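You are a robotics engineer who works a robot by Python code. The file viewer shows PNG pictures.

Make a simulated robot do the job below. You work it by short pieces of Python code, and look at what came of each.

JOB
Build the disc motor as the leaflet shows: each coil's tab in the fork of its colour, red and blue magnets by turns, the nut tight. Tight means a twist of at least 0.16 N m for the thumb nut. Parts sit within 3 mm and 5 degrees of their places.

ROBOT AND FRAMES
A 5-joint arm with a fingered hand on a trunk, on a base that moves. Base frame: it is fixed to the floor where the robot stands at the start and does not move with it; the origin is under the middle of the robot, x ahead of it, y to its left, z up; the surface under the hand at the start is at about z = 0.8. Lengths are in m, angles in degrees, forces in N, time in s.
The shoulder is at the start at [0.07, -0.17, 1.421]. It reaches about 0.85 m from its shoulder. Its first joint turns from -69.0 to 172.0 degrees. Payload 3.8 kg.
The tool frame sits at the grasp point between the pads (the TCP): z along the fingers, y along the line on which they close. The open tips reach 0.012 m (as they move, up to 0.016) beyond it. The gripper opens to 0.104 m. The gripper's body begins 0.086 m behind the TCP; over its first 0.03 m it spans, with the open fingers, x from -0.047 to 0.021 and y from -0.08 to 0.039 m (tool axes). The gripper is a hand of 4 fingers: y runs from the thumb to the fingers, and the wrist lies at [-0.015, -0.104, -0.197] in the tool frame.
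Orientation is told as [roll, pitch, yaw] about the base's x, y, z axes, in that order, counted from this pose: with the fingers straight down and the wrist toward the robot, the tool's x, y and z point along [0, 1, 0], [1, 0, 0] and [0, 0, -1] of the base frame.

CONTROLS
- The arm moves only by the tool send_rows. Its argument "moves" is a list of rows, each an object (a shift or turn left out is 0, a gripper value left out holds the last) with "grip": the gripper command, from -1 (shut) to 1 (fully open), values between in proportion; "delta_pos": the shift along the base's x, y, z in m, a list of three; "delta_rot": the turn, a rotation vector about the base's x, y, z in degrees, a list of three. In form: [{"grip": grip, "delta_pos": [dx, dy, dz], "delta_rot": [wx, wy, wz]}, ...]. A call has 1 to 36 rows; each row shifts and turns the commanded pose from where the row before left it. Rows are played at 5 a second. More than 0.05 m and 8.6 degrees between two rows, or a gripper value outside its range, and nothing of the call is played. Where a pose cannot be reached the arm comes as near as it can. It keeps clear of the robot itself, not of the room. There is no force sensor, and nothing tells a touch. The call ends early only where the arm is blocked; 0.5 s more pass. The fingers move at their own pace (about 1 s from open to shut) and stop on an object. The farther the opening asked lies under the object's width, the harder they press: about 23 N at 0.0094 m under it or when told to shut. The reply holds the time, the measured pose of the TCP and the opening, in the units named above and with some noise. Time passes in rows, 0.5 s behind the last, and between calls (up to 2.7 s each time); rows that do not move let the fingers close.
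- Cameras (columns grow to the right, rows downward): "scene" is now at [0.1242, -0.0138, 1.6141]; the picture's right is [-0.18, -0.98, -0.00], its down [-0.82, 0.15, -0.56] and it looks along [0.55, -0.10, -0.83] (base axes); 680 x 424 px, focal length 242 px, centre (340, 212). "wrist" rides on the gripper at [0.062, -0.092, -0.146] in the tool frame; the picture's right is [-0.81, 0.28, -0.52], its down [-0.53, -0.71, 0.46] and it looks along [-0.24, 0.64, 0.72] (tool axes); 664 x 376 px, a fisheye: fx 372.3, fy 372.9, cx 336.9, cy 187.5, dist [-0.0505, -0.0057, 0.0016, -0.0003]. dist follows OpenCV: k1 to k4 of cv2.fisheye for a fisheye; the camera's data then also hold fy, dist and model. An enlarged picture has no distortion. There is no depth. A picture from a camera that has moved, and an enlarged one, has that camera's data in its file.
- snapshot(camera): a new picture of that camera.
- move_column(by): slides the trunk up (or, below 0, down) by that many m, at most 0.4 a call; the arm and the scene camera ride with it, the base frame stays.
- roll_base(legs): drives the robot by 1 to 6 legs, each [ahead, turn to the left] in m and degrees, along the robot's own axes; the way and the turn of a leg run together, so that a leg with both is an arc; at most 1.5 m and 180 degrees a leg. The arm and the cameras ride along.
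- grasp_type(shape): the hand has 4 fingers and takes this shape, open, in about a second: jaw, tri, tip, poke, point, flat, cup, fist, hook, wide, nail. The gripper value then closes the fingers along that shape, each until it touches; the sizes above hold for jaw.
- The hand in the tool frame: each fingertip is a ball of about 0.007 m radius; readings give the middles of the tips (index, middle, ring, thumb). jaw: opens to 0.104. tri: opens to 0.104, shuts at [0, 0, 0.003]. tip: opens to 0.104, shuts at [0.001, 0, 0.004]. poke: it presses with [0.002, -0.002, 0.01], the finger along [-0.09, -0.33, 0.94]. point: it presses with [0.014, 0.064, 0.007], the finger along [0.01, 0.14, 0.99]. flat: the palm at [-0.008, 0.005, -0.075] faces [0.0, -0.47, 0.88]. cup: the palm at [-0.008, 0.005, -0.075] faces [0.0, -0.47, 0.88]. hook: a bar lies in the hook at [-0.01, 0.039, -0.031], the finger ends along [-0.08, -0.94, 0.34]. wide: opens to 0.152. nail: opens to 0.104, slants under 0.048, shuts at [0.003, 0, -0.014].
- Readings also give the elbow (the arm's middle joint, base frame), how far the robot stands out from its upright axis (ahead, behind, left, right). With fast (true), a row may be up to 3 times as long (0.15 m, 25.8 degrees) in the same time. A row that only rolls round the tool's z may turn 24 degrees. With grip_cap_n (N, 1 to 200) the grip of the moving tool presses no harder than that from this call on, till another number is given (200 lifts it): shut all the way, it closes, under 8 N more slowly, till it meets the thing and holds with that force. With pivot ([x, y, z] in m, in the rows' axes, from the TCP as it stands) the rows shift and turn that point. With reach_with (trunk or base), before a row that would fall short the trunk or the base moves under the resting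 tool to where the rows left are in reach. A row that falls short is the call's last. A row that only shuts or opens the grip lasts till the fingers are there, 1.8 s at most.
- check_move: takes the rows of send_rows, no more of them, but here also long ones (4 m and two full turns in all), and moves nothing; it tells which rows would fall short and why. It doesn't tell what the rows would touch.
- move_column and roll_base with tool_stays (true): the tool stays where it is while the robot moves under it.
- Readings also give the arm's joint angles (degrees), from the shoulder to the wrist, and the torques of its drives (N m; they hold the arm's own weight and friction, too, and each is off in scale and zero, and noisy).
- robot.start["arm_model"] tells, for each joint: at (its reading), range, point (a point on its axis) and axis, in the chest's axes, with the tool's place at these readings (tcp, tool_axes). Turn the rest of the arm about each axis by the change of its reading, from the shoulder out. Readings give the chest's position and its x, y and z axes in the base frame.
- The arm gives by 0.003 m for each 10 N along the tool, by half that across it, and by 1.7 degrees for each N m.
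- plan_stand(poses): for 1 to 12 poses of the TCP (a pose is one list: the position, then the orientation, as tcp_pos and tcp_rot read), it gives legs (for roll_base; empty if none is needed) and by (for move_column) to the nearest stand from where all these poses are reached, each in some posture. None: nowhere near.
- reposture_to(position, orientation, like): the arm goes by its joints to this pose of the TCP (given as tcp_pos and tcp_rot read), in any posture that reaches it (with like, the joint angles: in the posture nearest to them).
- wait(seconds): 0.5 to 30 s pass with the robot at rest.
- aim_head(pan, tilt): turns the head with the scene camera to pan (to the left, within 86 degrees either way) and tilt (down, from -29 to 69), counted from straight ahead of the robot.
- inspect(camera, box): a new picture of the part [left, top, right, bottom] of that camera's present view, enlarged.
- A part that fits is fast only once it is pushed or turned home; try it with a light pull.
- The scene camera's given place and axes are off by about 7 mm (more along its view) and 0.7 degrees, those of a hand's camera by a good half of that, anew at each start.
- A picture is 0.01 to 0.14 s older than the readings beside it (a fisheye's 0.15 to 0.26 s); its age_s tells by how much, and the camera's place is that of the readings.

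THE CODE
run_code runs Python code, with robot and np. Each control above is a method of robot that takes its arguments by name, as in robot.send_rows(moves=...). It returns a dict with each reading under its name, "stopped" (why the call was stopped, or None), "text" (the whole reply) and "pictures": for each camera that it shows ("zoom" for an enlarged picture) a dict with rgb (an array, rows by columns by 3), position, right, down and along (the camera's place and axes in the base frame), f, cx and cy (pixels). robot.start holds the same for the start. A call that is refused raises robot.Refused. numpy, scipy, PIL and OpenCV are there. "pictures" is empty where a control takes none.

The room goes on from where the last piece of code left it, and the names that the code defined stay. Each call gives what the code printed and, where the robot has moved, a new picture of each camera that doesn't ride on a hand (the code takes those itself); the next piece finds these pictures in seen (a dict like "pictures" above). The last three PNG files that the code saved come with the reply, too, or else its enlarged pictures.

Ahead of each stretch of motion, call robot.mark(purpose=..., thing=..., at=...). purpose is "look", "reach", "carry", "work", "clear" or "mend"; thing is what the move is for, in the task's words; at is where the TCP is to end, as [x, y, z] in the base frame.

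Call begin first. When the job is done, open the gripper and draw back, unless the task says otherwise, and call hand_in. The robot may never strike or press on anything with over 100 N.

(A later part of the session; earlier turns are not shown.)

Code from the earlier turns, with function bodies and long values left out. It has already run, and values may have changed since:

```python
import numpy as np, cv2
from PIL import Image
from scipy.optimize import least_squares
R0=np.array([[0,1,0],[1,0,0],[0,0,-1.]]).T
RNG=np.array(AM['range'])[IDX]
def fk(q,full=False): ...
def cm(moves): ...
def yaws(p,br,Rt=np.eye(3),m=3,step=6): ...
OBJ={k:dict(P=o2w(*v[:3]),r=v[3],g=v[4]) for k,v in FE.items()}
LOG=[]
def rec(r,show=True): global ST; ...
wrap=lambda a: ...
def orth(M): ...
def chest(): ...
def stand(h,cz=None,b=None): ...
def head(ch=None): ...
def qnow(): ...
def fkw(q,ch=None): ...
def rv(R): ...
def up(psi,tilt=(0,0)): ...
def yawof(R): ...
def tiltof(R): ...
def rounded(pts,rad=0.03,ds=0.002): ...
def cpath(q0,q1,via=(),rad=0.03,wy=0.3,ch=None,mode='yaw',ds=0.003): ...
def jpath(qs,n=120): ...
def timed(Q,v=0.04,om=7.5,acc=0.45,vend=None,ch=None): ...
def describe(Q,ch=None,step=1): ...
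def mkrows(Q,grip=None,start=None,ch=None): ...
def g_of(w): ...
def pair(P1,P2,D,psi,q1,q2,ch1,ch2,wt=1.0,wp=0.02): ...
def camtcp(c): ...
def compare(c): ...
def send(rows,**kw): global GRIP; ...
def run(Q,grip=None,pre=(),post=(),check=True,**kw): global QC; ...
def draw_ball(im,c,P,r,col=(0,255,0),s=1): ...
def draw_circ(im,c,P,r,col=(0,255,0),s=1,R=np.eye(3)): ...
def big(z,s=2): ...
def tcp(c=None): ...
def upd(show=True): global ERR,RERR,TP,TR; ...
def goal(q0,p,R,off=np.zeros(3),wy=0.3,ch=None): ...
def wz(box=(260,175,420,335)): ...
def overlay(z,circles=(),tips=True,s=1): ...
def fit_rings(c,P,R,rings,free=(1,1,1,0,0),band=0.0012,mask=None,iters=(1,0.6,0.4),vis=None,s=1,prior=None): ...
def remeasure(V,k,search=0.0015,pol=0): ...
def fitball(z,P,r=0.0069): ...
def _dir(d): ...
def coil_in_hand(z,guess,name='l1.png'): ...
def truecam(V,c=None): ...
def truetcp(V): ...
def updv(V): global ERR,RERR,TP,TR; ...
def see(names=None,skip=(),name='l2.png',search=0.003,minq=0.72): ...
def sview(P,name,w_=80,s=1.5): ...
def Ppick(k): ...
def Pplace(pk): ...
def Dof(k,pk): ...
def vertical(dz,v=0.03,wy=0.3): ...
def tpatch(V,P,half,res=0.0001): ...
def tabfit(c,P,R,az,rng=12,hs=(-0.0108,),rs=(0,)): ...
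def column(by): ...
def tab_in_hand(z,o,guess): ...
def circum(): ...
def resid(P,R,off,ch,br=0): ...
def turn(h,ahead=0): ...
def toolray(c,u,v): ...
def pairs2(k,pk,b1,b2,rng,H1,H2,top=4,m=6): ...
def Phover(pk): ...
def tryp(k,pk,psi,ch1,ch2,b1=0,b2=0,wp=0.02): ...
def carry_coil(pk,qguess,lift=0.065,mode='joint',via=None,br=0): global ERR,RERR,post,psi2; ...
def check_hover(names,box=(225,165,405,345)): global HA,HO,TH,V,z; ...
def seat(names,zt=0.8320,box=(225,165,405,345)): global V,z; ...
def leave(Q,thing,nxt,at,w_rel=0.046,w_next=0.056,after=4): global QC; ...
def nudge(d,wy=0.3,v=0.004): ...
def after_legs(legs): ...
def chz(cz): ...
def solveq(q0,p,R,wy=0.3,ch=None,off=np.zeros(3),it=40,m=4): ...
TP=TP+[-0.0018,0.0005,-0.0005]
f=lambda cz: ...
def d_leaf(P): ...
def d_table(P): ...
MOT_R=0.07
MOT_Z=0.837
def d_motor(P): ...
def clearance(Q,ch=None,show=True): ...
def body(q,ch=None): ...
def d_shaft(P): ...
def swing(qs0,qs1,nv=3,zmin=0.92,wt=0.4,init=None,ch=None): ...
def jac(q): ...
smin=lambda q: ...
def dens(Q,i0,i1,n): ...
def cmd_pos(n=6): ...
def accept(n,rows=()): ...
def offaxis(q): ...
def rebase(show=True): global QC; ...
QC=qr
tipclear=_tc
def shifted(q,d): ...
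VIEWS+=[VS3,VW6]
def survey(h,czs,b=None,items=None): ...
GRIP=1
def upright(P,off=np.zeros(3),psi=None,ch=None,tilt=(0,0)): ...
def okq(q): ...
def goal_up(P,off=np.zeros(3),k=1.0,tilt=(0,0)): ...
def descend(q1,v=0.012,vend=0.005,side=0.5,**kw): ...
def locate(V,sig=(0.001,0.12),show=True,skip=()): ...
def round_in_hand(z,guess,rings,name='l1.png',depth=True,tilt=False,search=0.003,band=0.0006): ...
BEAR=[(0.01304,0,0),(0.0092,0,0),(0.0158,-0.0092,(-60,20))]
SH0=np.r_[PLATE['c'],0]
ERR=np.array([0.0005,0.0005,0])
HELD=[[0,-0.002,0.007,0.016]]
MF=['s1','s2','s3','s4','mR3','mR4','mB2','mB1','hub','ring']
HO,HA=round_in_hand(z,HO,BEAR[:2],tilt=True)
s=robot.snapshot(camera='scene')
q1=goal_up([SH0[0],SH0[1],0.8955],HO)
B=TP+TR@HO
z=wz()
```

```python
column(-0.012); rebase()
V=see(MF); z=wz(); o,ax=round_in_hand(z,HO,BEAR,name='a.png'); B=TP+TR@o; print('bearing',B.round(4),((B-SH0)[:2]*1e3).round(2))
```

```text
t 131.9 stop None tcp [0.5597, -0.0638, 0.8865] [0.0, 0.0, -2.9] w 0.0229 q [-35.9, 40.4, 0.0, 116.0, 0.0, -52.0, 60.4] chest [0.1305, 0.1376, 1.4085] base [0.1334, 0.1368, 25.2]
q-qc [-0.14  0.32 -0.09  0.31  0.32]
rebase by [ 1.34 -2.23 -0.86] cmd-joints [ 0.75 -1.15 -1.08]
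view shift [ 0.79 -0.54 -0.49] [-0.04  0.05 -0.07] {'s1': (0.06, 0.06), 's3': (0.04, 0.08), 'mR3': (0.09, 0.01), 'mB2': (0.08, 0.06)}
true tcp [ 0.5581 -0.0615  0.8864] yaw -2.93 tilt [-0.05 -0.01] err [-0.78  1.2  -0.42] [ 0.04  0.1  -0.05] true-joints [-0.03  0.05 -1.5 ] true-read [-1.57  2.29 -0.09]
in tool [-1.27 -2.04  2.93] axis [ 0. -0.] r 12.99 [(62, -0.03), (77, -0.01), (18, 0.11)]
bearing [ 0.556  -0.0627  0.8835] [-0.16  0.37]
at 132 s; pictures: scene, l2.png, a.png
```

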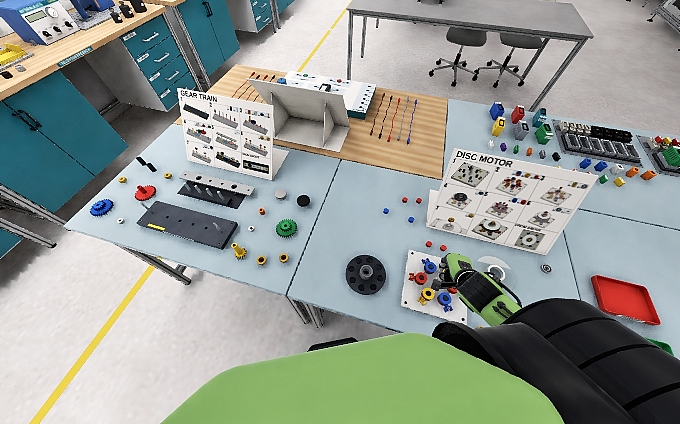

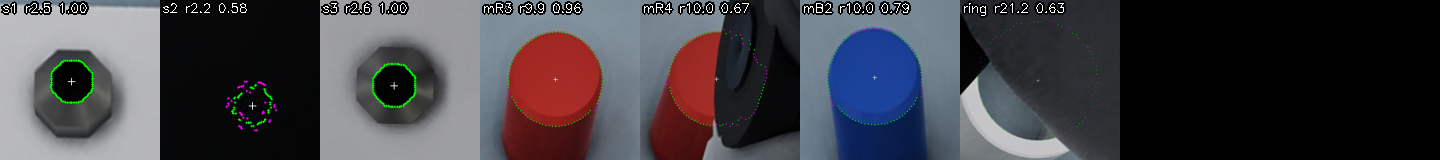

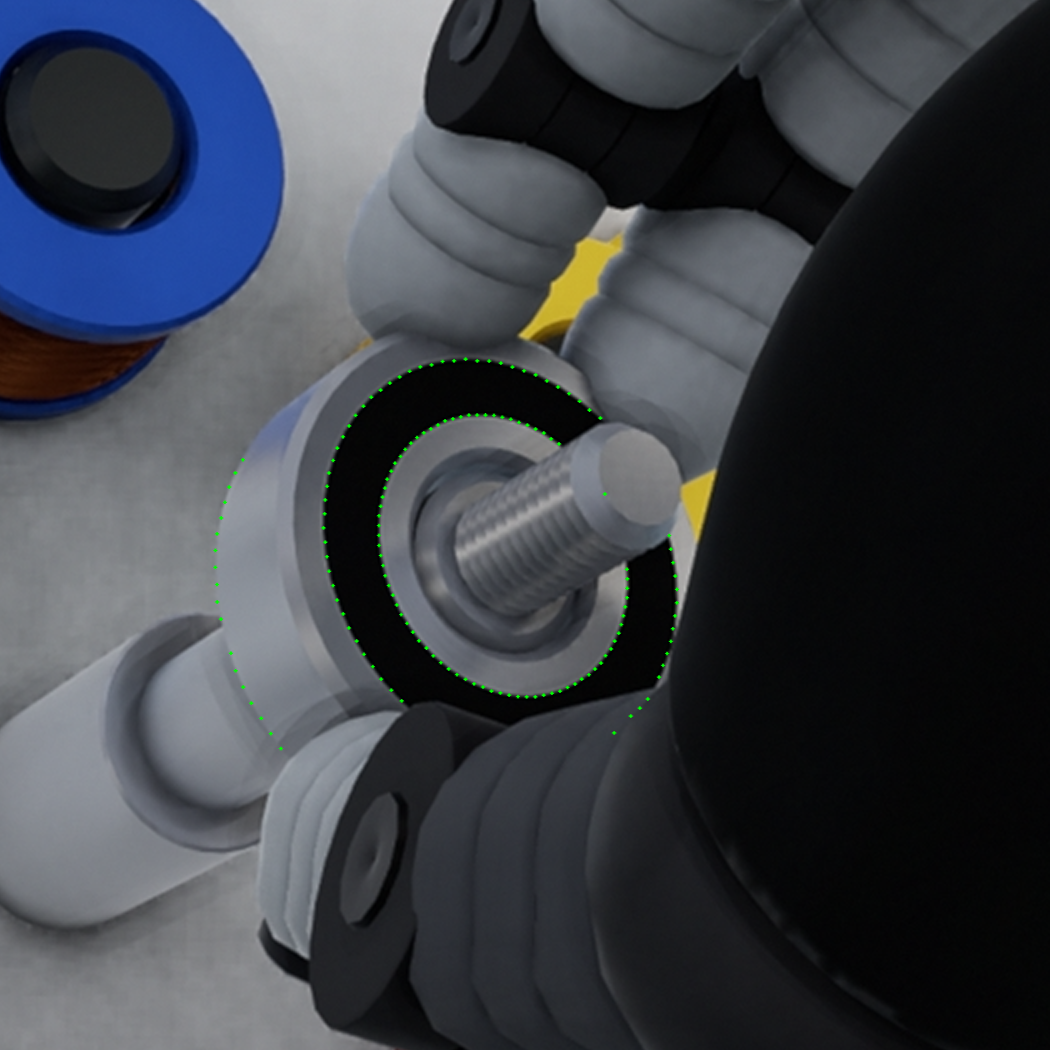

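```python
column(-0.0335); rebase()
V=see(MF); z=wz((230,140,430,340)); o,ax=round_in_hand(z,HO,BEAR,name='a.png'); B=TP+TR@o; print('bearing',B.round(4),((B-SH0)[:2]*1e3).round(2))
sview([0.556,-0.063,0.86],'b.png',70)
```

```text
t 132.8 stop None tcp [0.5599, -0.0633, 0.8539] [0.0, -0.1, -2.9] w 0.0228 q [-36.0, 40.5, 0.0, 116.0, 0.0, -52.1, 60.5] chest [0.131, 0.1368, 1.3752] base [0.1334, 0.1368, 25.2]
q-qc [-0.15  0.05  0.35 -0.42  0.07]
rebase by [-0.62  0.89 -0.32] cmd-joints [ 0.71  0.76 -1.18]
view shift [-0.12  0.61 -0.  ] [ 0.06  0.02 -0.08] {'s1': (0.05, 0.07), 's3': (0.04, 0.08), 'mR3': (0.06, 0.04), 'mB2': (0.05, 0.05)}
true tcp [ 0.5584 -0.0616  0.855 ] yaw -2.92 tilt [-0.03 -0.08] err [-0.56  1.05  1.7 ] [0.09 0.   0.02] true-joints [0.15 1.81 0.52] true-read [-1.54  1.68  1.14]
in tool [-1.23 -2.31  2.75] axis [-0. -0.] r 13.00 [(56, -0.04), (68, -0.0), (16, 0.08)]
bearing [ 0.556  -0.0627  0.8523] [-0.19  0.31]
at 133 s; pictures: scene, l2.png, a.png, b.png
```

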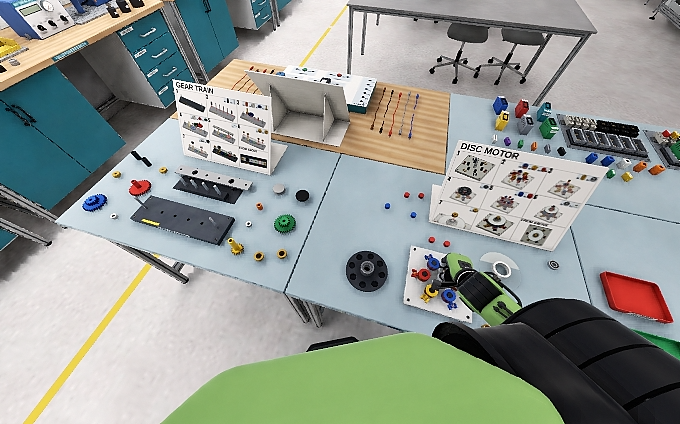

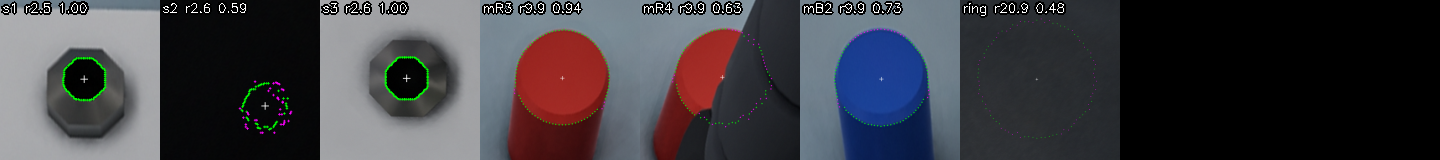

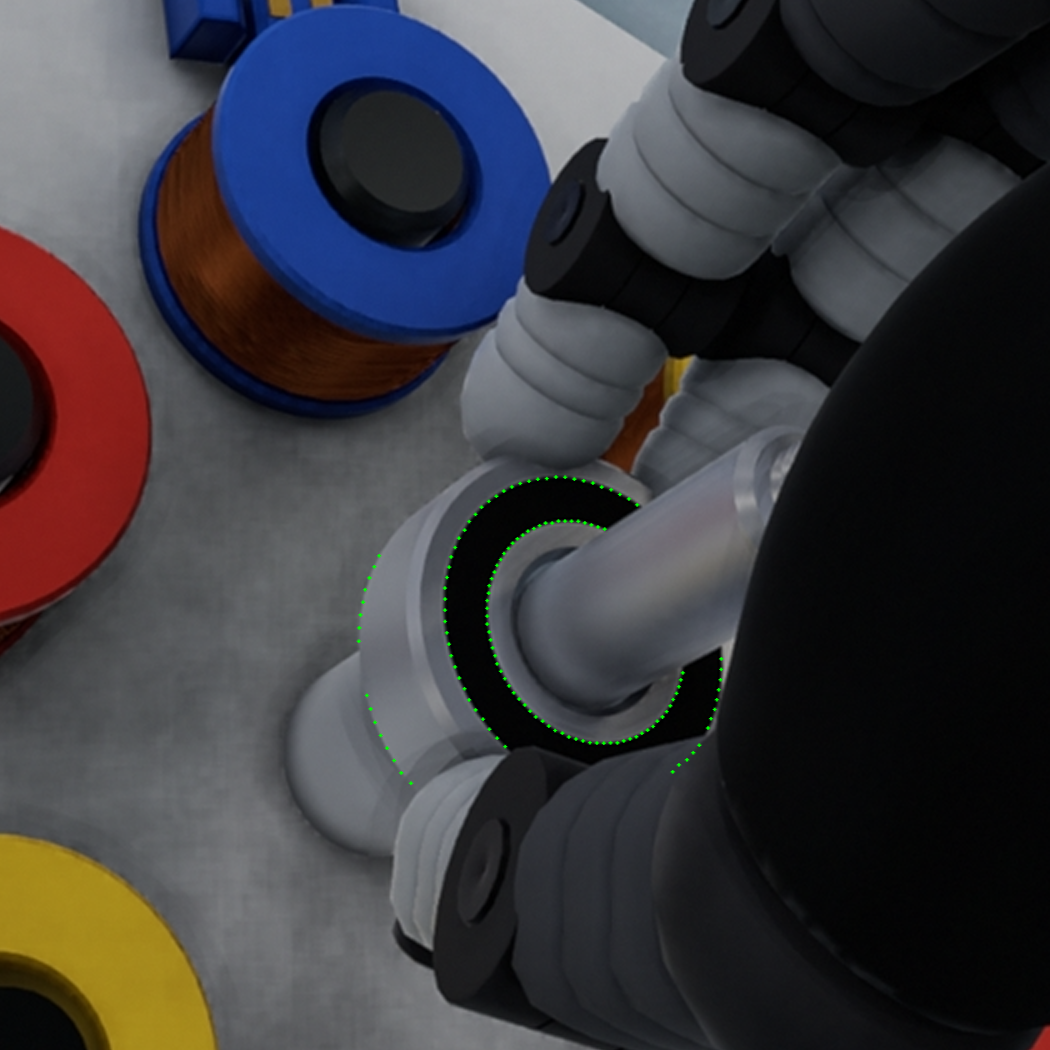

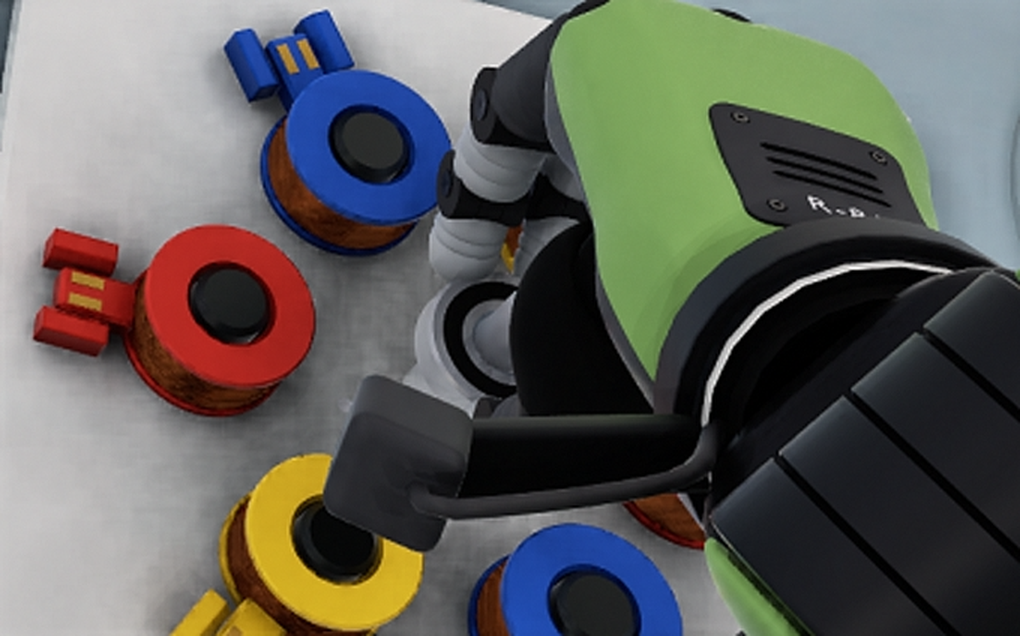

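```python
for r_ in LOG[-5:]: print(r_['clock'],r_['joint torques'],r_['joint angles'])
def jac(q,ch=None):
    p0=fkw(q,ch)[0]; return np.stack([(fkw(q+np.eye(5)[i]*0.01,ch)[0]-p0)/np.radians(0.01) for i in range(5)],1)
print(jac(QC).round(3))
print(type(VIEWS), len(VIEWS))
```

```text
126.0 [14.85, 0.38, -0.63, 5.92, 0.11, 0.66, -0.05] [20.4, 4.8, 0.0, 67.8, 0.0, -51.7, 7.7]
129.6 [1.38, 5.71, -0.72, 4.39, 0.1, 0.26, -0.07] [-37.3, 43.5, 0.0, 119.6, 0.0, -55.6, 65.0]
131.1 [1.53, 5.94, -0.75, 4.24, 0.1, 0.49, -0.07] [-35.9, 40.5, 0.0, 115.9, 0.0, -52.0, 60.5]
131.9 [1.39, 6.55, -0.69, 3.96, 0.13, 0.46, -0.06] [-35.9, 40.4, 0.0, 116.0, 0.0, -52.0, 60.4]
132.8 [1.59, 5.64, -0.65, 3.71, 0.1, 0.37, -0.12] [-36.0, 40.5, 0.0, 116.0, 0.0, -52.1, 60.5]
[[ 0.472  0.225  0.064  0.1    0.014]
 [ 0.222 -0.213  0.36   0.186  0.035]
 [ 0.233  0.157  0.285  0.062  0.009]]
<class 'list'> 10
at 133 s; pictures: none, as the robot has not moved
```

```python
robot.mark(purpose='work',thing='bearing',at=[0.558,-0.062,0.852])
column(-0.0025); rebase(); print(ST['joint torques'])
V=see(MF,name=None); z=wz((230,140,430,340)); o,ax=round_in_hand(z,HO,BEAR,name='a.png'); B=TP+TR@o; print('bearing',B.round(4),((B-SH0)[:2]*1e3).round(2))
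```

```text
t 133.6 stop None tcp [0.5587, -0.0629, 0.8526] [-0.1, -0.2, -2.8] w 0.023 q [-36.0, 40.7, 0.0, 116.3, 0.0, -52.2, 60.7] chest [0.1304, 0.1377, 1.3725] base [0.1334, 0.1368, 25.2]
q-qc [-0.31  0.59  0.57 -0.14  0.63]
rebase by [ 0.53 -0.89  0.14] cmd-joints [ 0.26 -1.09 -3.  ]
[-0.75, 4.94, -0.81, 3.1, 0.11, 0.16, -0.11]
view shift [ 0.79  0.3  -0.73] [0.01 0.06 0.06] {'s1': (0.06, 0.07), 's3': (0.01, 0.09), 'mR3': (0.03, 0.04), 'mB2': (0.06, 0.04)}
true tcp [ 0.5582 -0.0615  0.8524] yaw -2.86 tilt [-0.16  0.05] err [-0.7   1.16  1.55] [0.09 0.01 0.02] true-joints [-0.44  0.08 -1.45] true-read [-0.49  1.4  -0.22]
in tool [-1.3  -2.54  1.17] axis [-0. -0.] r 13.11 [(49, -0.04), (67, -0.0), (16, 0.07)]
bearing [ 0.5556 -0.0627  0.8512] [-0.58  0.37]
at 134 s; pictures: scene, a.png
```

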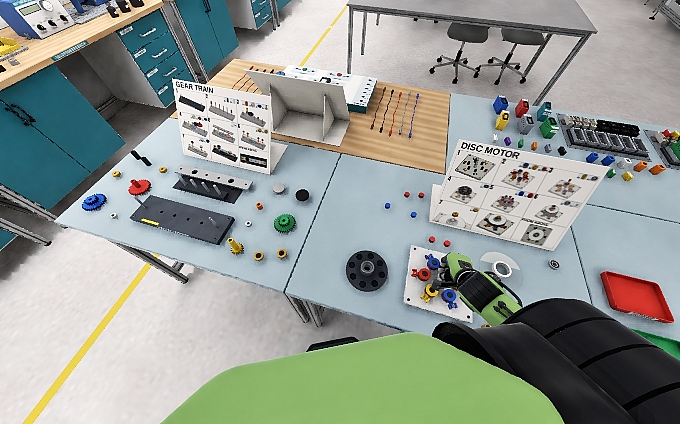

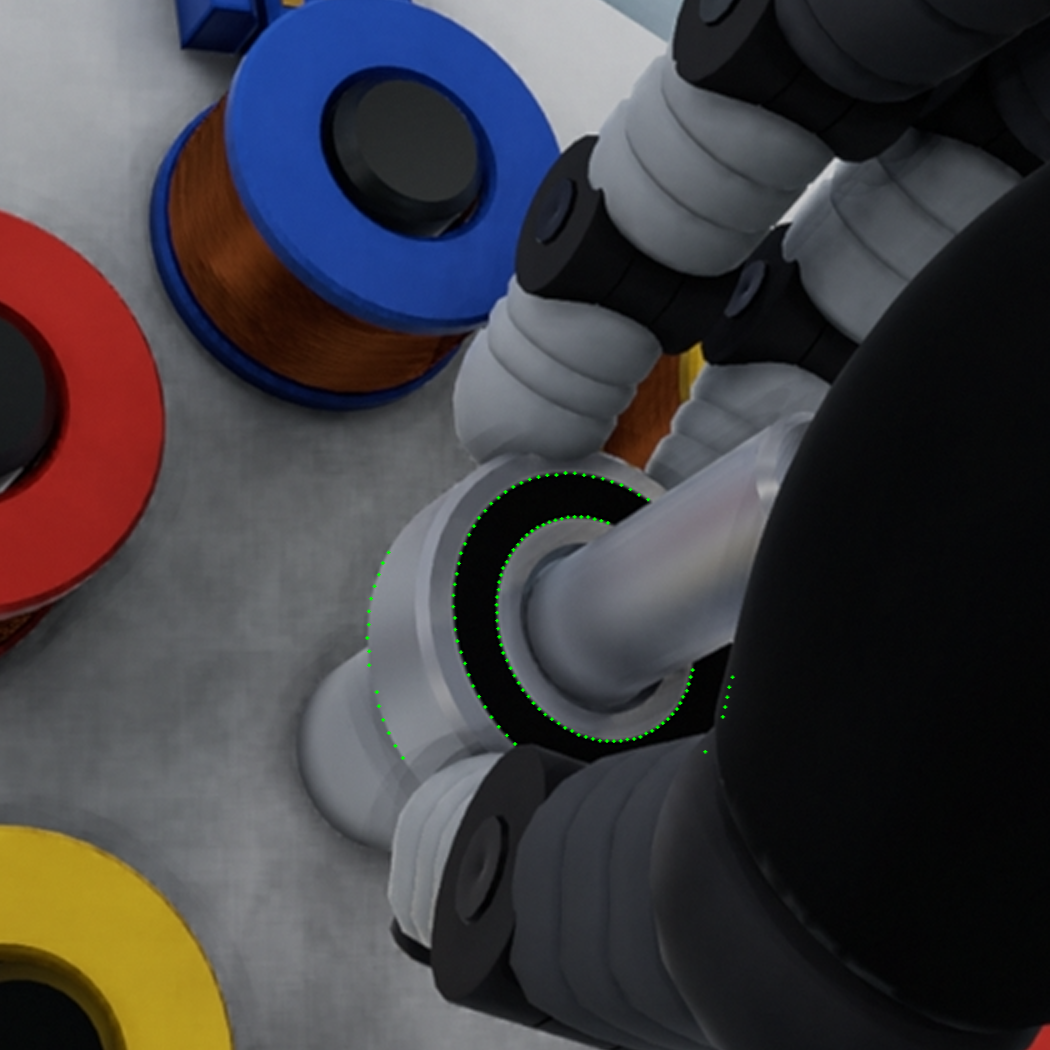

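```python
c,C=chest()
for cz in (1.3725,1.40,1.42,1.45):
    ch=chz(cz)
    for nm,P in (('spacer',[0.452,-0.198,0.816]),('shaft hi',[0.556,-0.063,0.92]),('shaft lo',[0.556,-0.063,0.868]),('rotor',[0.532,0.166,0.83])):
        L=yaws(ch[1].T@(np.array(P)-ch[0]),0,up(0)@R0.T); print(cz,nm,[(round(wrap(a+head()),0),q.round(0).tolist()) for a,q in L])
```

```text
1.3725 spacer [(np.float64(-82.0), [-41.0, 38.0, 110.0, -88.0, 128.0]), (np.float64(47.0), [-62.0, 61.0, 90.0, 15.0, 42.0])]
1.3725 shaft hi [(np.float64(-20.0), [-35.0, 46.0, 130.0, -76.0, 79.0]), (np.float64(14.0), [-51.0, 72.0, 126.0, -43.0, 80.0])]
1.3725 shaft lo [(np.float64(-5.0), [-37.0, 43.0, 119.0, -55.0, 65.0])]
1.3725 rotor [(np.float64(26.0), [-19.0, -1.0, 112.0, -56.0, -2.0])]
1.4 spacer [(np.float64(-91.0), [-35.0, 34.0, 103.0, -89.0, 131.0]), (np.float64(33.0), [-57.0, 53.0, 88.0, 8.0, 46.0])]
1.4 shaft hi [(np.float64(-9.0), [-38.0, 46.0, 124.0, -63.0, 71.0])]
1.4 shaft lo [(np.float64(-2.0), [-36.0, 39.0, 114.0, -49.0, 58.0])]
1.4 rotor [(np.float64(26.0), [-19.0, -1.0, 106.0, -51.0, -2.0])]
1.42 spacer [(np.float64(-96.0), [-32.0, 31.0, 97.0, -88.0, 132.0]), (np.float64(25.0), [-53.0, 47.0, 86.0, 5.0, 47.0])]
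1.42 shaft hi [(np.float64(-5.0), [-37.0, 44.0, 120.0, -57.0, 66.0])]
1.42 shaft lo [(np.float64(-0.0), [-34.0, 36.0, 109.0, -45.0, 54.0])]
1.42 rotor [(np.float64(26.0), [-18.0, -1.0, 102.0, -47.0, -2.0])]
1.45 spacer [(np.float64(-103.0), [-27.0, 28.0, 88.0, -87.0, 135.0]), (np.float64(17.0), [-48.0, 41.0, 80.0, 2.0, 47.0])]
1.45 shaft hi [(np.float64(-2.0), [-36.0, 39.0, 114.0, -50.0, 59.0])]
1.45 shaft lo [(np.float64(1.0), [-32.0, 32.0, 103.0, -40.0, 49.0])]
1.45 rotor [(np.float64(26.0), [-17.0, -1.0, 94.0, -41.0, -2.0])]
at 134 s; pictures: none, as the robot has not moved
```

```python
def jac6(q):
    p0,R0_=fk(q)[:2]; J=[]
    for i in range(5):
        p,R=fk(q+np.eye(5)[i]*0.01)[:2]; J.append(np.r_[(p-p0)/0.3,rv(R@R0_.T)]/np.radians(0.01))
    return np.array(J).T
smin=lambda q: np.linalg.svd(jac6(q),compute_uv=False)[-1]
robot.mark(purpose='clear',thing='bearing',at=[0.558,-0.062,0.92])
send([{'grip':g_of(0.042)}]); column(0.0675); rebase(); HELD=[]
V=see(MF); z=wz((200,140,420,360)); vis=big(z,1.5)
P1,R1,info=fit_rings(truecam(V,z),[SH0[0],SH0[1],0.8513],np.eye(3),BEAR,(1,1,1,0,0),vis=vis,s=1.5); print(P1.round(4),info); Image.fromarray(vis).save('a.png')
sview([0.556,-0.063,0.86],'b.png',70)
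```

```text
t 134.9 stop None tcp [0.5587, -0.0636, 0.8509] [0.0, -0.2, -2.9] w 0.0425 q [-35.9, 40.4, 0.0, 115.9, 0.0, -52.0, 60.4] chest [0.1319, 0.1372, 1.3719] base [0.1334, 0.1368, 25.2]
t 136.3 stop None tcp [0.5592, -0.0623, 0.9177] [0.0, -0.1, -2.9] w 0.0431 q [-35.8, 40.2, 0.0, 115.9, 0.0, -52.0, 60.3] chest [0.1312, 0.1369, 1.4389] base [0.1334, 0.1368, 25.2]
q-qc [ 0.06 -0.23  0.28 -0.38 -0.12]
rebase by [-0.6   0.82  1.31] cmd-joints [ 0.15 -0.76  0.7 ]
view shift [ 0.52 -0.1  -0.24] [-0.09  0.05 -0.06] {'s1': (0.05, 0.06), 's3': (0.04, 0.08), 'mR3': (0.05, 0.01), 'mB2': (0.07, 0.04), 'mB1': (0.02, 0.03), 'ring': (0.08, -0.0)}
true tcp [ 0.5576 -0.061   0.9176] yaw -2.92 tilt [-0.02 -0.04] err [-1.3  1.6 -0.7] [-0.04  0.1   0.05] true-joints [-1.16  0.84 -0.01] true-read [-1.63  1.27 -0.07]
[ 0.5558 -0.0627  0.8515] [(71, -0.04), (67, 0.07), (16, 0.08)]
at 136 s; pictures: scene, l2.png, a.png, b.png
```

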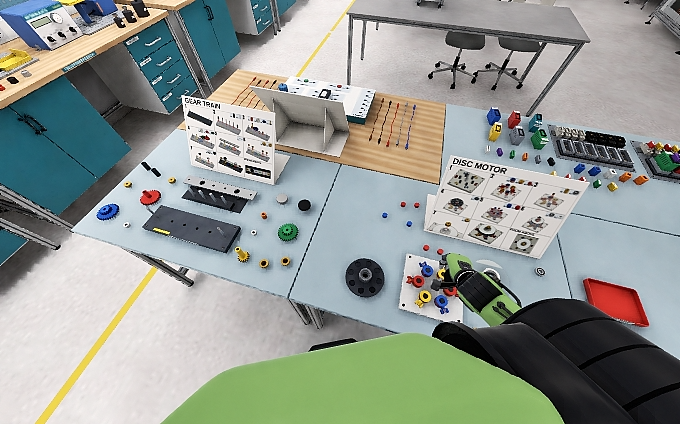

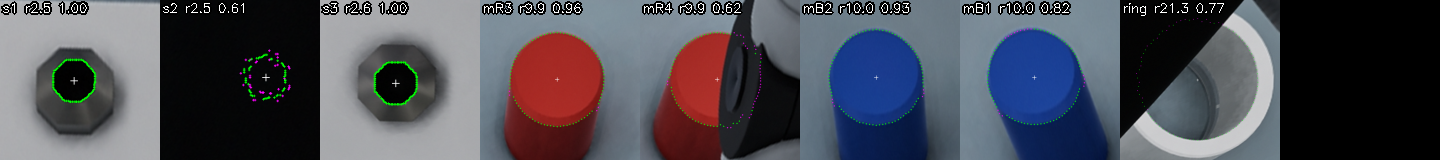

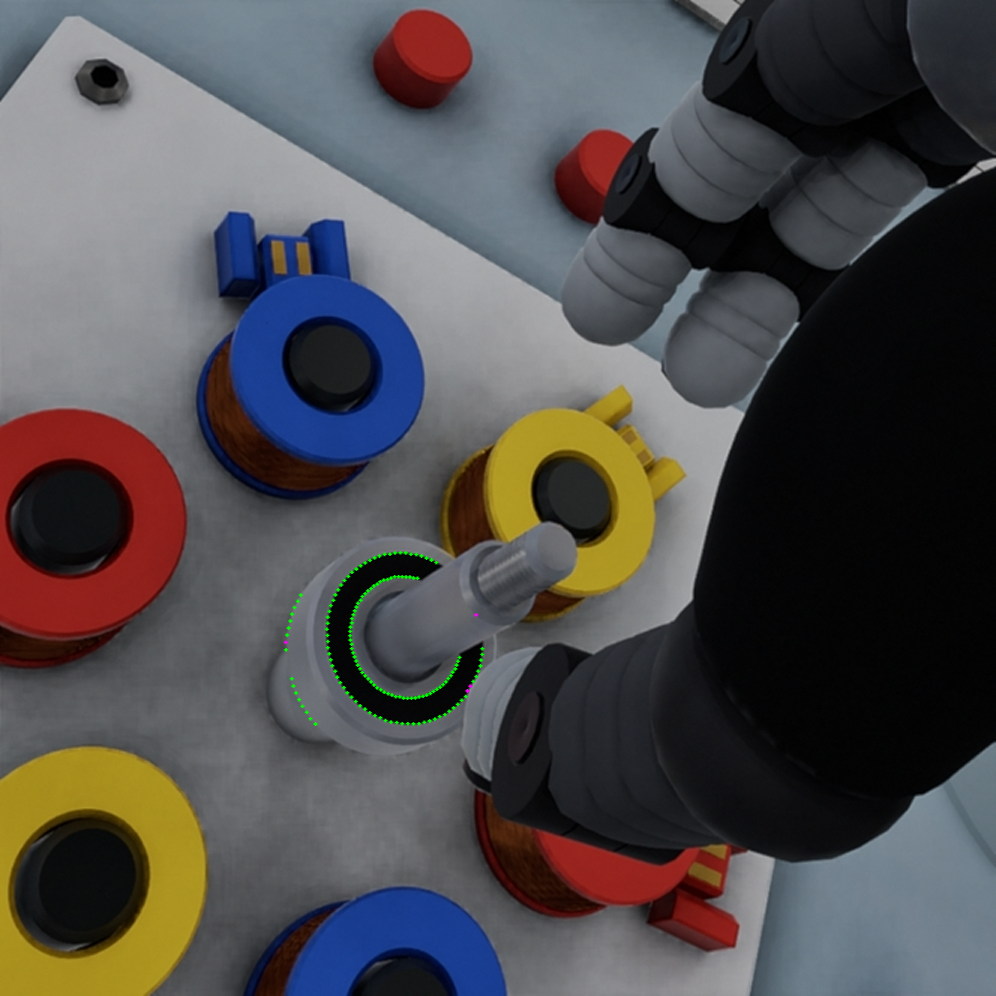

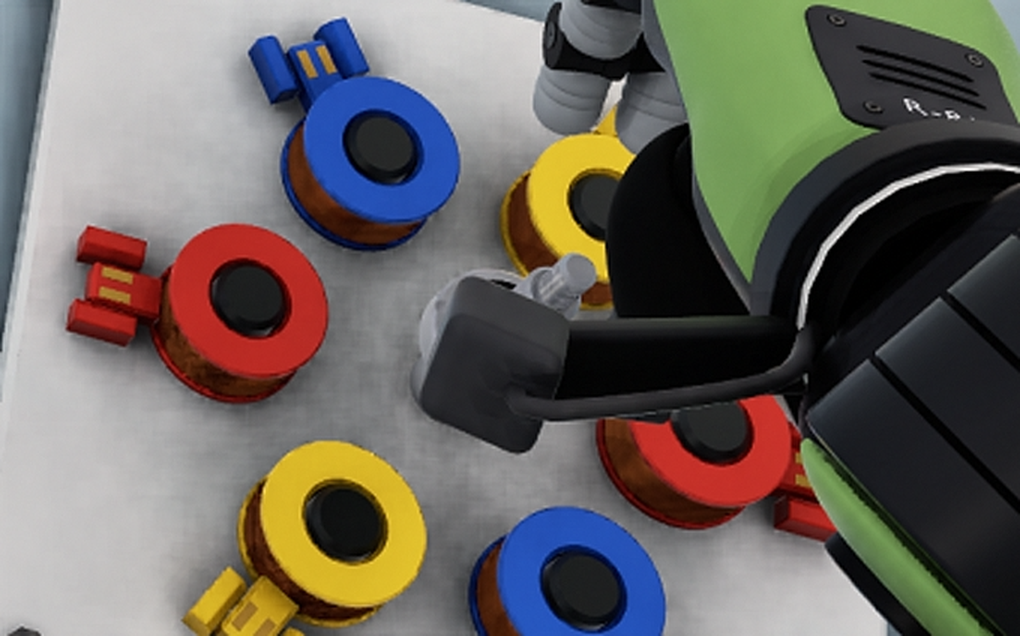

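```python
Ps=OBJ['spacer']['P']
q1=upright([Ps[0],Ps[1],0.836],psi=20); q1,e=solveq(q1,np.array([Ps[0],Ps[1],0.836])-ERR*0.5,fkw(q1)[1])
p0=fkw(QC)[0]
Q=timed(cpath(QC,q1,via=[[0.53,-0.105,0.925],[0.458,-0.192,0.885]],rad=0.04,mode='joint'),v=0.035,vend=0.012)
describe(Q); clearance(Q); print([round(tipclear(q),3) for q in Q]); print(cm(mkrows(Q)))
```

```text
0 [ 0.559 -0.063  0.918] yaw -3.0 [-0.1  0. ] [-36.  40. 116. -52.  61.]
1 [ 0.554 -0.07   0.92 ] yaw -1.4 [-0.1 -0.2] [-38.  43. 116. -50.  62.]
2 [ 0.54  -0.09   0.921] yaw 3.7 [ 0.5 -0.4] [-45.  50. 116. -43.  66.]
3 [ 0.52  -0.116  0.918] yaw 10.5 [ 3.3 -0.7] [-52.  58. 114. -34.  70.]
4 [ 0.502 -0.138  0.91 ] yaw 17.4 [ 6.  -0.6] [-57.  63. 111. -26.  69.]
5 [ 0.494 -0.148  0.905] yaw 24.9 [6.4 0.2] [-59.  65. 107. -17.  66.]
6 [ 0.489 -0.154  0.902] yaw 32.3 [5.4 1.3] [-61.  67. 104.  -9.  61.]
7 [ 0.479 -0.167  0.896] yaw 38.8 [3.5 2.1] [-62.  66.  99.   1.  55.]
8 [ 0.464 -0.185  0.88 ] yaw 37.6 [2.  1.7] [-61.  60.  94.   6.  51.]
9 [ 0.457 -0.194  0.862] yaw 32.7 [1.1 0.9] [-58.  55.  90.   6.  49.]
10 [ 0.454 -0.197  0.848] yaw 28.8 [0.5 0.4] [-56.  51.  88.   5.  48.]
11 [ 0.453 -0.199  0.84 ] yaw 26.7 [0.1 0.1] [-54.  48.  86.   5.  47.]
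12 [ 0.453 -0.199  0.836] yaw 26.0 [0. 0.] [-53.  48.  86.   5.  47.]
clearance {'leaflet': (0.229, 0, 16), 'table': (0.091, 12, 23), 'motor': (0.075, 0, 23)}
[np.float64(0.016), np.float64(0.017), np.float64(0.02), np.float64(0.038), np.float64(0.055), np.float64(0.059), np.float64(0.063), np.float64(0.075), np.float64(0.097), np.float64(0.109), np.float64(0.115), np.float64(0.118), np.float64(0.118)]
every row is in reach
at 136 s; pictures: scene
```

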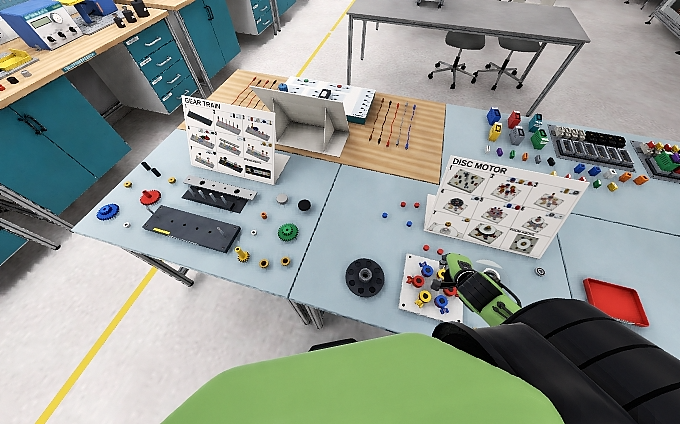

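```python
def arc(q0,q1,up0=0.03,up1=0.03,n=150,ch=None):
    """a joint-space Bezier that leaves q0 and meets q1 along the vertical"""
    def lift(q,h):
        p,R=fkw(q,ch); return q+(solveq(q,p+[0,0,0.01],R,0.3,ch)[0]-q)*h/0.01
    a,b=lift(q0,up0),lift(q1,up1); t=np.linspace(0,1,n)[:,None]
    return (1-t)**3*q0+3*(1-t)**2*t*a+3*(1-t)*t**2*b+t**3*q1
Q=timed(arc(QC,q1,0.02,0.045),v=0.035,vend=0.012)
describe(Q); clearance(Q); print([round(float(tipclear(q)),3) for q in Q]); print(cm(mkrows(Q)))
```

```text
0 [ 0.559 -0.063  0.918] yaw -3.0 [-0.1  0. ] [-36.  40. 116. -52.  61.]
1 [ 0.556 -0.068  0.92 ] yaw -1.6 [-0.3 -0.3] [-37.  42. 116. -50.  61.]
2 [ 0.549 -0.08   0.911] yaw 2.5 [-0.3 -0.7] [-40.  44. 114. -44.  61.]
3 [ 0.536 -0.098  0.898] yaw 8.3 [-0.1 -1.1] [-44.  47. 111. -36.  59.]
4 [ 0.521 -0.117  0.885] yaw 14.0 [ 0.3 -1.1] [-47.  49. 106. -26.  57.]
5 [ 0.504 -0.138  0.874] yaw 19.4 [ 0.7 -0.8] [-51.  51. 102. -17.  55.]
6 [ 0.486 -0.159  0.865] yaw 24.2 [ 0.9 -0.2] [-53.  52.  97.  -8.  53.]
7 [ 0.471 -0.177  0.858] yaw 27.0 [0.8 0.2] [-55.  52.  93.  -2.  51.]
8 [ 0.461 -0.189  0.852] yaw 28.2 [0.6 0.3] [-55.  51.  90.   2.  49.]
9 [ 0.455 -0.197  0.845] yaw 27.9 [0.3 0.2] [-55.  50.  88.   5.  48.]
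10 [ 0.453 -0.199  0.839] yaw 26.7 [0.1 0.1] [-54.  48.  86.   5.  47.]
11 [ 0.453 -0.199  0.836] yaw 26.0 [0. 0.] [-53.  48.  86.   5.  47.]
clearance {'leaflet': (0.229, 0, 16), 'table': (0.091, 11, 23), 'motor': (0.05, 4, 16)}
[0.016, 0.018, 0.012, 0.017, 0.029, 0.045, 0.068, 0.089, 0.104, 0.114, 0.118, 0.118]
every row is in reach
at 136 s; pictures: scene
```

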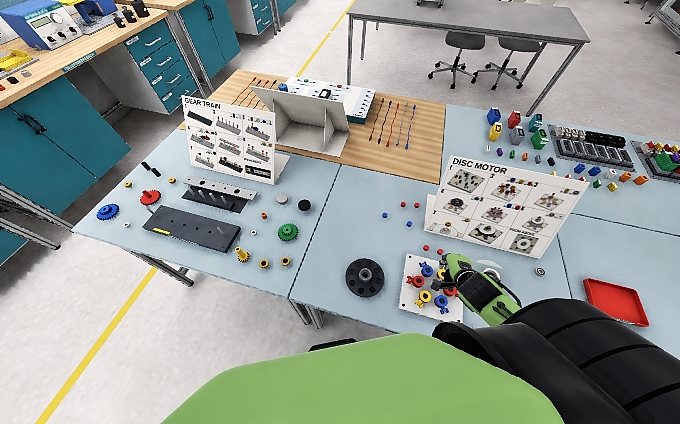

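```python
def fingers(w=None):
    w=ST['gripper_width'] if w is None else w; y=(w+0.0165)/2
    return [[0.009,y-0.002,0.004,0.0075],[-0.009,y-0.002,0.004,0.0075],[0,-y-0.002,0.003,0.0075],[0.009,y+0.012,-0.022,0.01],[-0.009,y+0.012,-0.022,0.01],[0,-y-0.01,-0.022,0.012],[0.009,0.05,-0.05,0.011],[-0.009,0.05,-0.05,0.011],[-0.025,-0.005,-0.06,0.012],[0,-0.04,-0.05,0.014]]
def tipclear(q,ch=None,w=None,f=None):
    p,R=fkw(q,ch); H=np.array(HELD+fingers(w)); return float(((f or d_shaft)(p+H[:,:3]@R.T)-H[:,3]).min())
QQ=arc(QC,q1,0.04,0.045); print(min(tipclear(q) for q in QQ))
Q=timed(QQ,v=0.035,vend=0.012); describe(Q,step=2)
assert min(tipclear(q) for q in QQ)>0.011
robot.mark(purpose='reach',thing='spacer',at=[0.453,-0.199,0.816])
run(Q); rebase()
V=see(['s1','s2','s3','s4','mB3','mR3','mR4','ring','spacer'])
z=wz((230,150,430,350)); Image.fromarray(overlay(z,[(OBJ['spacer']['P'],0.009)],s=1.5)).save('a.png')
```

```text
0.006494054727400146
0 [ 0.559 -0.063  0.918] yaw -3.0 [-0.1  0. ] [-36.  40. 116. -52.  61.]
2 [ 0.549 -0.079  0.92 ] yaw 2.2 [-0.3 -0.7] [-41.  46. 116. -46.  62.]
4 [ 0.521 -0.115  0.892] yaw 14.0 [ 0.6 -0.9] [-48.  51. 108. -27.  59.]
6 [ 0.486 -0.157  0.868] yaw 24.2 [ 1.1 -0. ] [-54.  53.  98.  -9.  53.]
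8 [ 0.462 -0.188  0.853] yaw 28.2 [0.7 0.4] [-55.  52.  90.   2.  49.]
10 [ 0.453 -0.199  0.839] yaw 26.7 [0.1 0.1] [-54.  48.  86.   5.  47.]
11 [ 0.453 -0.199  0.836] yaw 26.0 [0. 0.] [-53.  48.  86.   5.  47.]
Traceback (most recent call last):
  File "code118", line 8, in <module>
    assert min(tipclear(q) for q in QQ)>0.011
           ^^^^^^^^^^^^^^^^^^^^^^^^^^^^^^^^^^
AssertionError
at 136 s; pictures: none, as the robot has not moved
```

```python
from scipy.interpolate import BSpline
CYL={'shaft':[SH0[0],SH0[1],0.006,0.900],'stack':[SH0[0],SH0[1],0.016,0.852],'coils':[SH0[0],SH0[1],0.069,0.837],'forks':[SH0[0],SH0[1],0.09,0.82],
     'spacer':[0.452,-0.198,0.009,0.82],'hub':[0.532,0.166,0.021,0.834],'disc':[0.532,0.166,0.068,0.812],'ring':[0.6476,-0.258,0.027,0.816],'cover':[0.6476,-0.258,0.064,0.803],'bR':[0.714,-0.431,0.016,0.809],'nut':[0.481,-0.487,0.014,0.815]}
for k in OBJ:
    if OBJ[k]['g']=='mag': CYL[k]=[*OBJ[k]['P'][:2],0.01,0.812]
def d_all(P,skip=()):
    A=np.array([v for k,v in CYL.items() if k not in skip]); dr=np.hypot(P[:,None,0]-A[:,0],P[:,None,1]-A[:,1])-A[:,2]; dz=P[:,None,2]-A[:,3]
    d=np.where((dr>0)&(dz>0),np.hypot(dr,dz),np.maximum(dr,dz)).min(1)
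    pl=np.maximum(np.abs(P[:,:2]-SH0[:2]).max(1)-0.102,P[:,2]-0.8125)
    return np.minimum.reduce([d,pl,P[:,2]-0.799,d_leaf(P)-0.01])
def lift(q,h,ch=None):
    p,R=fkw(q,ch); return q+(solveq(q,p+[0,0,0.005],R,0.3,ch)[0]-q)*h/0.005
def plan(q0,q1,up0=0.012,up1=0.02,marg=0.016,w=None,nv=2,wt=0.3,ch=None,skip=(),init=None,ramp=0.35,nfev=20):
    ch=ch or chest(); a,b=lift(q0,up0,ch),lift(q1,up1,ch); H=np.array(HELD+fingers(w)); n=nv+4
    kn=np.r_[[0]*3,np.linspace(0,1,n-2),[1]*3]; basis=lambda m:BSpline(kn,np.eye(n),3)(np.linspace(0,1,m)); B0=basis(36)
    ctl=lambda x:np.vstack([q0,a,x.reshape(nv,5),b,q1])
    def parts(Q):
        F=[fkw(q,ch) for q in Q]; P=np.array([t[0] for t in F]); Rr=np.array([t[1] for t in F]); X=P[:,None]+np.einsum('nij,mj->nmi',Rr,H[:,:3])
        return P,Rr,d_all(X.reshape(-1,3),skip).reshape(len(Q),-1)-H[:,3]
    def f(x):
        Q=B0@ctl(x); P,Rr,D=parts(Q); e0=np.linalg.norm(P-P[0],axis=1); e1=np.linalg.norm(P-P[-1],axis=1)
        need=np.minimum(marg,np.minimum(D[0].min()+ramp*e0,D[-1].min()+ramp*e1))
        bc=[min((d_leaf(B)-rr).min()-0.035,(d_table(B)-rr).min()-0.02) for B,rr in (body(q,ch) for q in Q[2:-2:4])]
        return np.r_[np.diff(P,axis=0).ravel()*6,np.diff(P,2,axis=0).ravel()*25,np.radians(np.diff(Q,axis=0)).ravel()*1.2,np.radians(np.diff(Q,2,axis=0)).ravel()*4,wt*Rr[:,:2,2].ravel(),60*np.maximum(need[:,None]-D,0).ravel(),30*np.minimum(bc,0),0.1*np.maximum(Q-RNG[:,1]+5,0).ravel(),0.1*np.maximum(RNG[:,0]+5-Q,0).ravel()]
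    x0=np.ravel(init if init is not None else [lift(a+(b-a)*(i+1)/(nv+1),0.02,ch) for i in range(nv)])
    s=least_squares(f,x0,x_scale=10,max_nfev=nfev); Q=basis(160)@ctl(s.x); P,Rr,D=parts(Q); m=D.min(1)
    print('clear mm',(m[::12]*1e3).round(0).astype(int),'min inner %.1f'%(m[15:-15].min()*1e3),'max tilt %.1f'%np.degrees(np.arccos(-Rr[:,2,2].max())))
    return Q
import time; t0=time.time(); QQ=plan(QC,q1); Q=timed(QQ,v=0.035,vend=0.012); describe(Q); print(cm(mkrows(Q)),time.time()-t0)
```

```text
clear mm [20 23 20 16 18 24 29 28 21 21 30 25 23 16] min inner 15.8 max tilt 1.2
0 [ 0.559 -0.063  0.918] yaw -3.0 [-0.1  0. ] [-36.  40. 116. -52.  61.]
1 [ 0.558 -0.068  0.922] yaw -2.1 [-0.4 -0.2] [-37.  42. 116. -51.  62.]
2 [ 0.555 -0.083  0.913] yaw 1.3 [-0.6 -0.7] [-40.  45. 114. -45.  62.]
3 [ 0.547 -0.103  0.899] yaw 6.4 [-0.5 -1. ] [-43.  48. 109. -36.  61.]
4 [ 0.532 -0.123  0.884] yaw 11.7 [-0.1 -1. ] [-46.  49. 105. -27.  59.]
5 [ 0.511 -0.142  0.872] yaw 17.2 [ 0.4 -0.7] [-49.  50. 101. -18.  56.]
6 [ 0.489 -0.161  0.862] yaw 22.5 [ 0.8 -0.2] [-52.  51.  97.  -9.  53.]
7 [ 0.473 -0.177  0.857] yaw 26.1 [0.8 0.2] [-54.  52.  93.  -2.  51.]
8 [ 0.461 -0.189  0.852] yaw 27.9 [0.7 0.4] [-55.  51.  90.   2.  49.]
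9 [ 0.455 -0.197  0.846] yaw 27.9 [0.4 0.3] [-55.  50.  88.   5.  48.]
10 [ 0.453 -0.199  0.839] yaw 26.7 [0.1 0.1] [-54.  48.  86.   5.  47.]
11 [ 0.453 -0.199  0.836] yaw 26.0 [0. 0.] [-53.  48.  86.   5.  47.]
every row is in reach 3.480492115020752
at 136 s; pictures: scene
```

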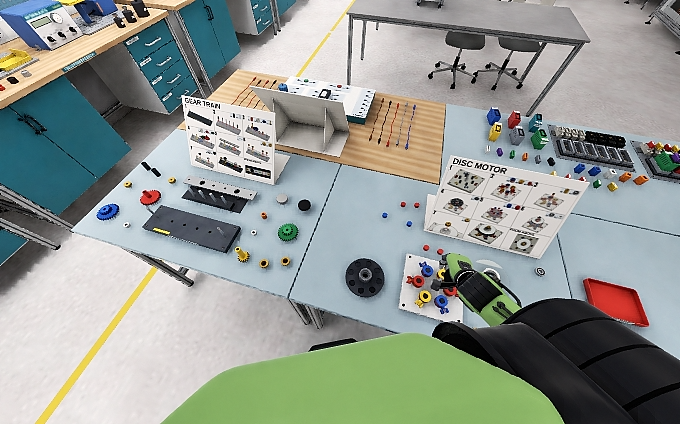

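```python
robot.mark(purpose='reach',thing='spacer',at=[0.453,-0.199,0.816])
run(Q); rebase()
V=see(['s1','s2','s3','s4','mB3','mR3','mR4','ring','spacer'])
z=wz((230,150,430,350)); Image.fromarray(overlay(z,[(OBJ['spacer']['P'],0.009)],s=1.5)).save('a.png')
```

```text
t 138.8 stop None tcp [0.4524, -0.1992, 0.8363] [-0.2, 0.1, 26.1] w 0.0431 q [-53.4, 47.5, 0.0, 85.9, 0.0, 4.7, 46.7] chest [0.1311, 0.1369, 1.4389] base [0.1334, 0.1368, 25.2]
q-qc [ 0.06 -0.2   0.05 -0.13 -0.33]
rebase by [0.13 0.07 0.1 ] cmd-joints [ 0.61 -0.56  0.67]
view shift [-0.06  0.15  0.08] [-0.    0.    0.03] {'s4': (0.06, 0.08), 'spacer': (0.06, 0.03)}
true tcp [ 0.4518 -0.198   0.8365] yaw 26.19 tilt [ 0.1  -0.08] err [-0.92  1.1   0.02] [-0.02  0.07  0.1 ] true-joints [-0.31  0.54  0.69] true-read [-0.57  1.21  0.22]
at 139 s; pictures: scene, l2.png, a.png
```

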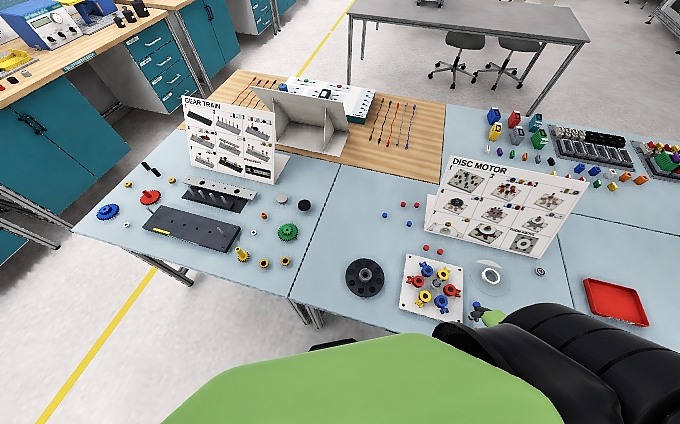

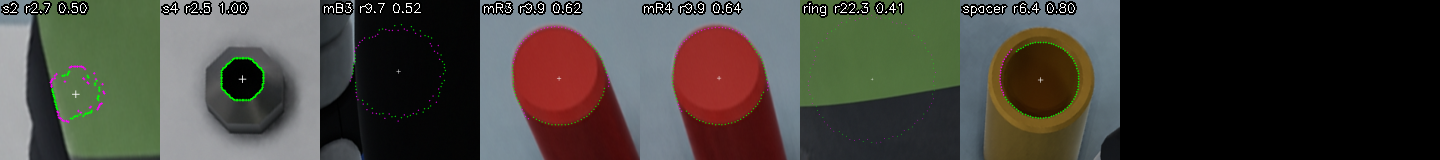

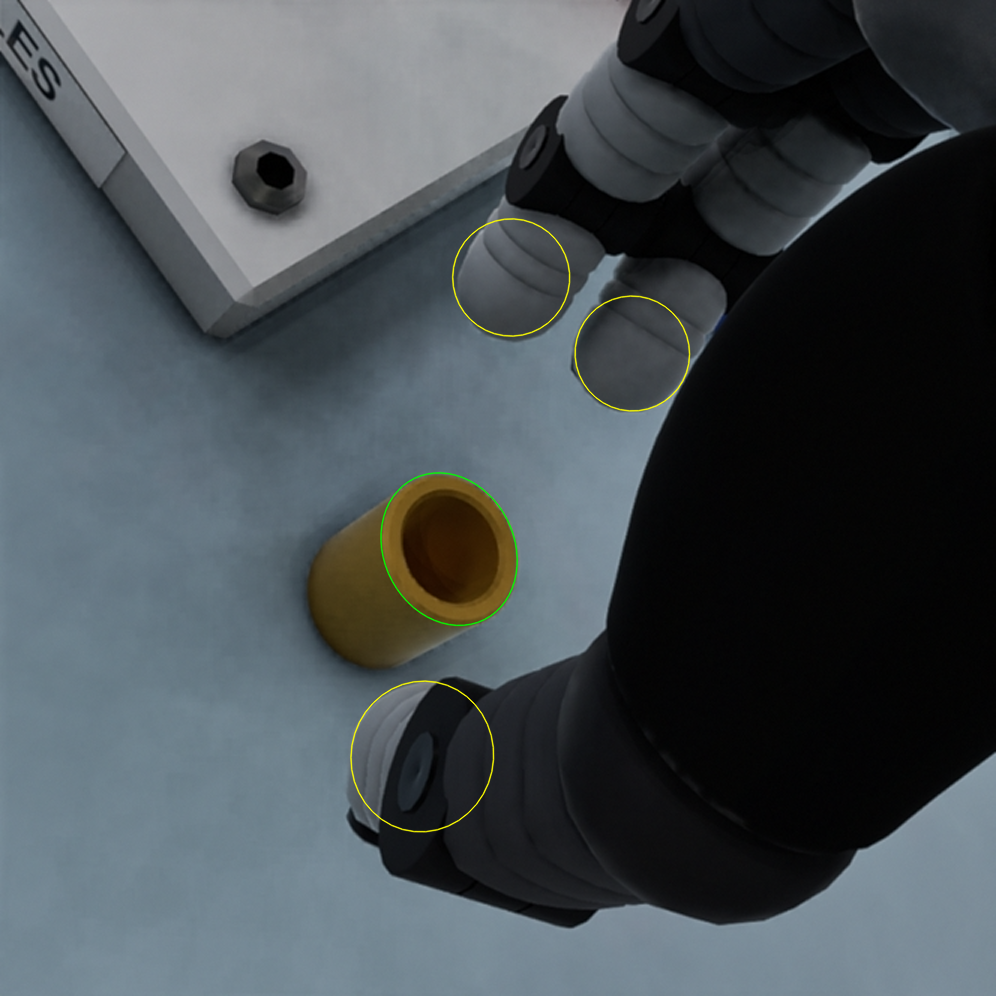

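```python
Ps=OBJ['spacer']['P']
q1=goal_up([Ps[0],Ps[1],0.816],[0,-0.001,0]); descend(q1,v=0.012,vend=0.007)
send([{'grip':-1}],grip_cap_n=9); print(ST['fingertips'])
V=see(['s4','spacer'],name=None)
z=wz(); SPAC=[(0.0064,0,0),(0.0089,-0.0007,(-70,70)),(0.0089,-0.0198,(-60,30))]
o,ax=round_in_hand(z,np.array([0,-0.001,-0.0032]),SPAC,name='a.png',tilt=True)
```

```text
rest [-0.   0.   0.  -0.  -0.  -0.1]
t 140.1 stop None tcp [0.454, -0.1995, 0.8147] [0.1, -0.1, 19.7] w 0.0431 q [-49.5, 42.9, 0.0, 82.5, 0.0, 2.6, 47.2] chest [0.1311, 0.1368, 1.4389] base [0.1334, 0.1368, 25.2]
q-qc [ 0.01 -0.15 -0.02 -0.02 -0.14]
rebase by [-0.05  0.06  0.06] cmd-joints [ 0.82 -0.22  0.63]
t 142.0 stop None tcp [0.4542, -0.1997, 0.8148] [0.1, -0.1, 19.6] w 0.0099 q [-49.5, 43.0, 0.0, 82.5, 0.0, 2.5, 47.3] chest [0.131, 0.1369, 1.4389] base [0.1334, 0.1368, 25.2]
[[0.0095, 0.0129, 0.0038], [-0.0094, 0.012, 0.004], [-0.0255, -0.0067, -0.0562], [0.0014, -0.0129, 0.0022]]
view shift [-2.03 -1.56  0.34] [ 0.12 -0.   -0.21] {'s4': (0.58, 0.11), 'spacer': (0.78, 0.02)}
true tcp [ 0.4512 -0.1986  0.8163] yaw 19.43 tilt [-0.04  0.21] err [-2.58  0.39  0.25] [ 0.2   0.08 -0.21] true-joints [-2.23  0.83  0.69] true-read [-3.03  1.12  1.47]
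in tool [ 0.94  0.5  -4.99] axis [-0.01  1.52] r 6.39 [(77, 0.0), (2, -0.06), (18, -0.0)]
at 142 s; pictures: scene, a.png
```

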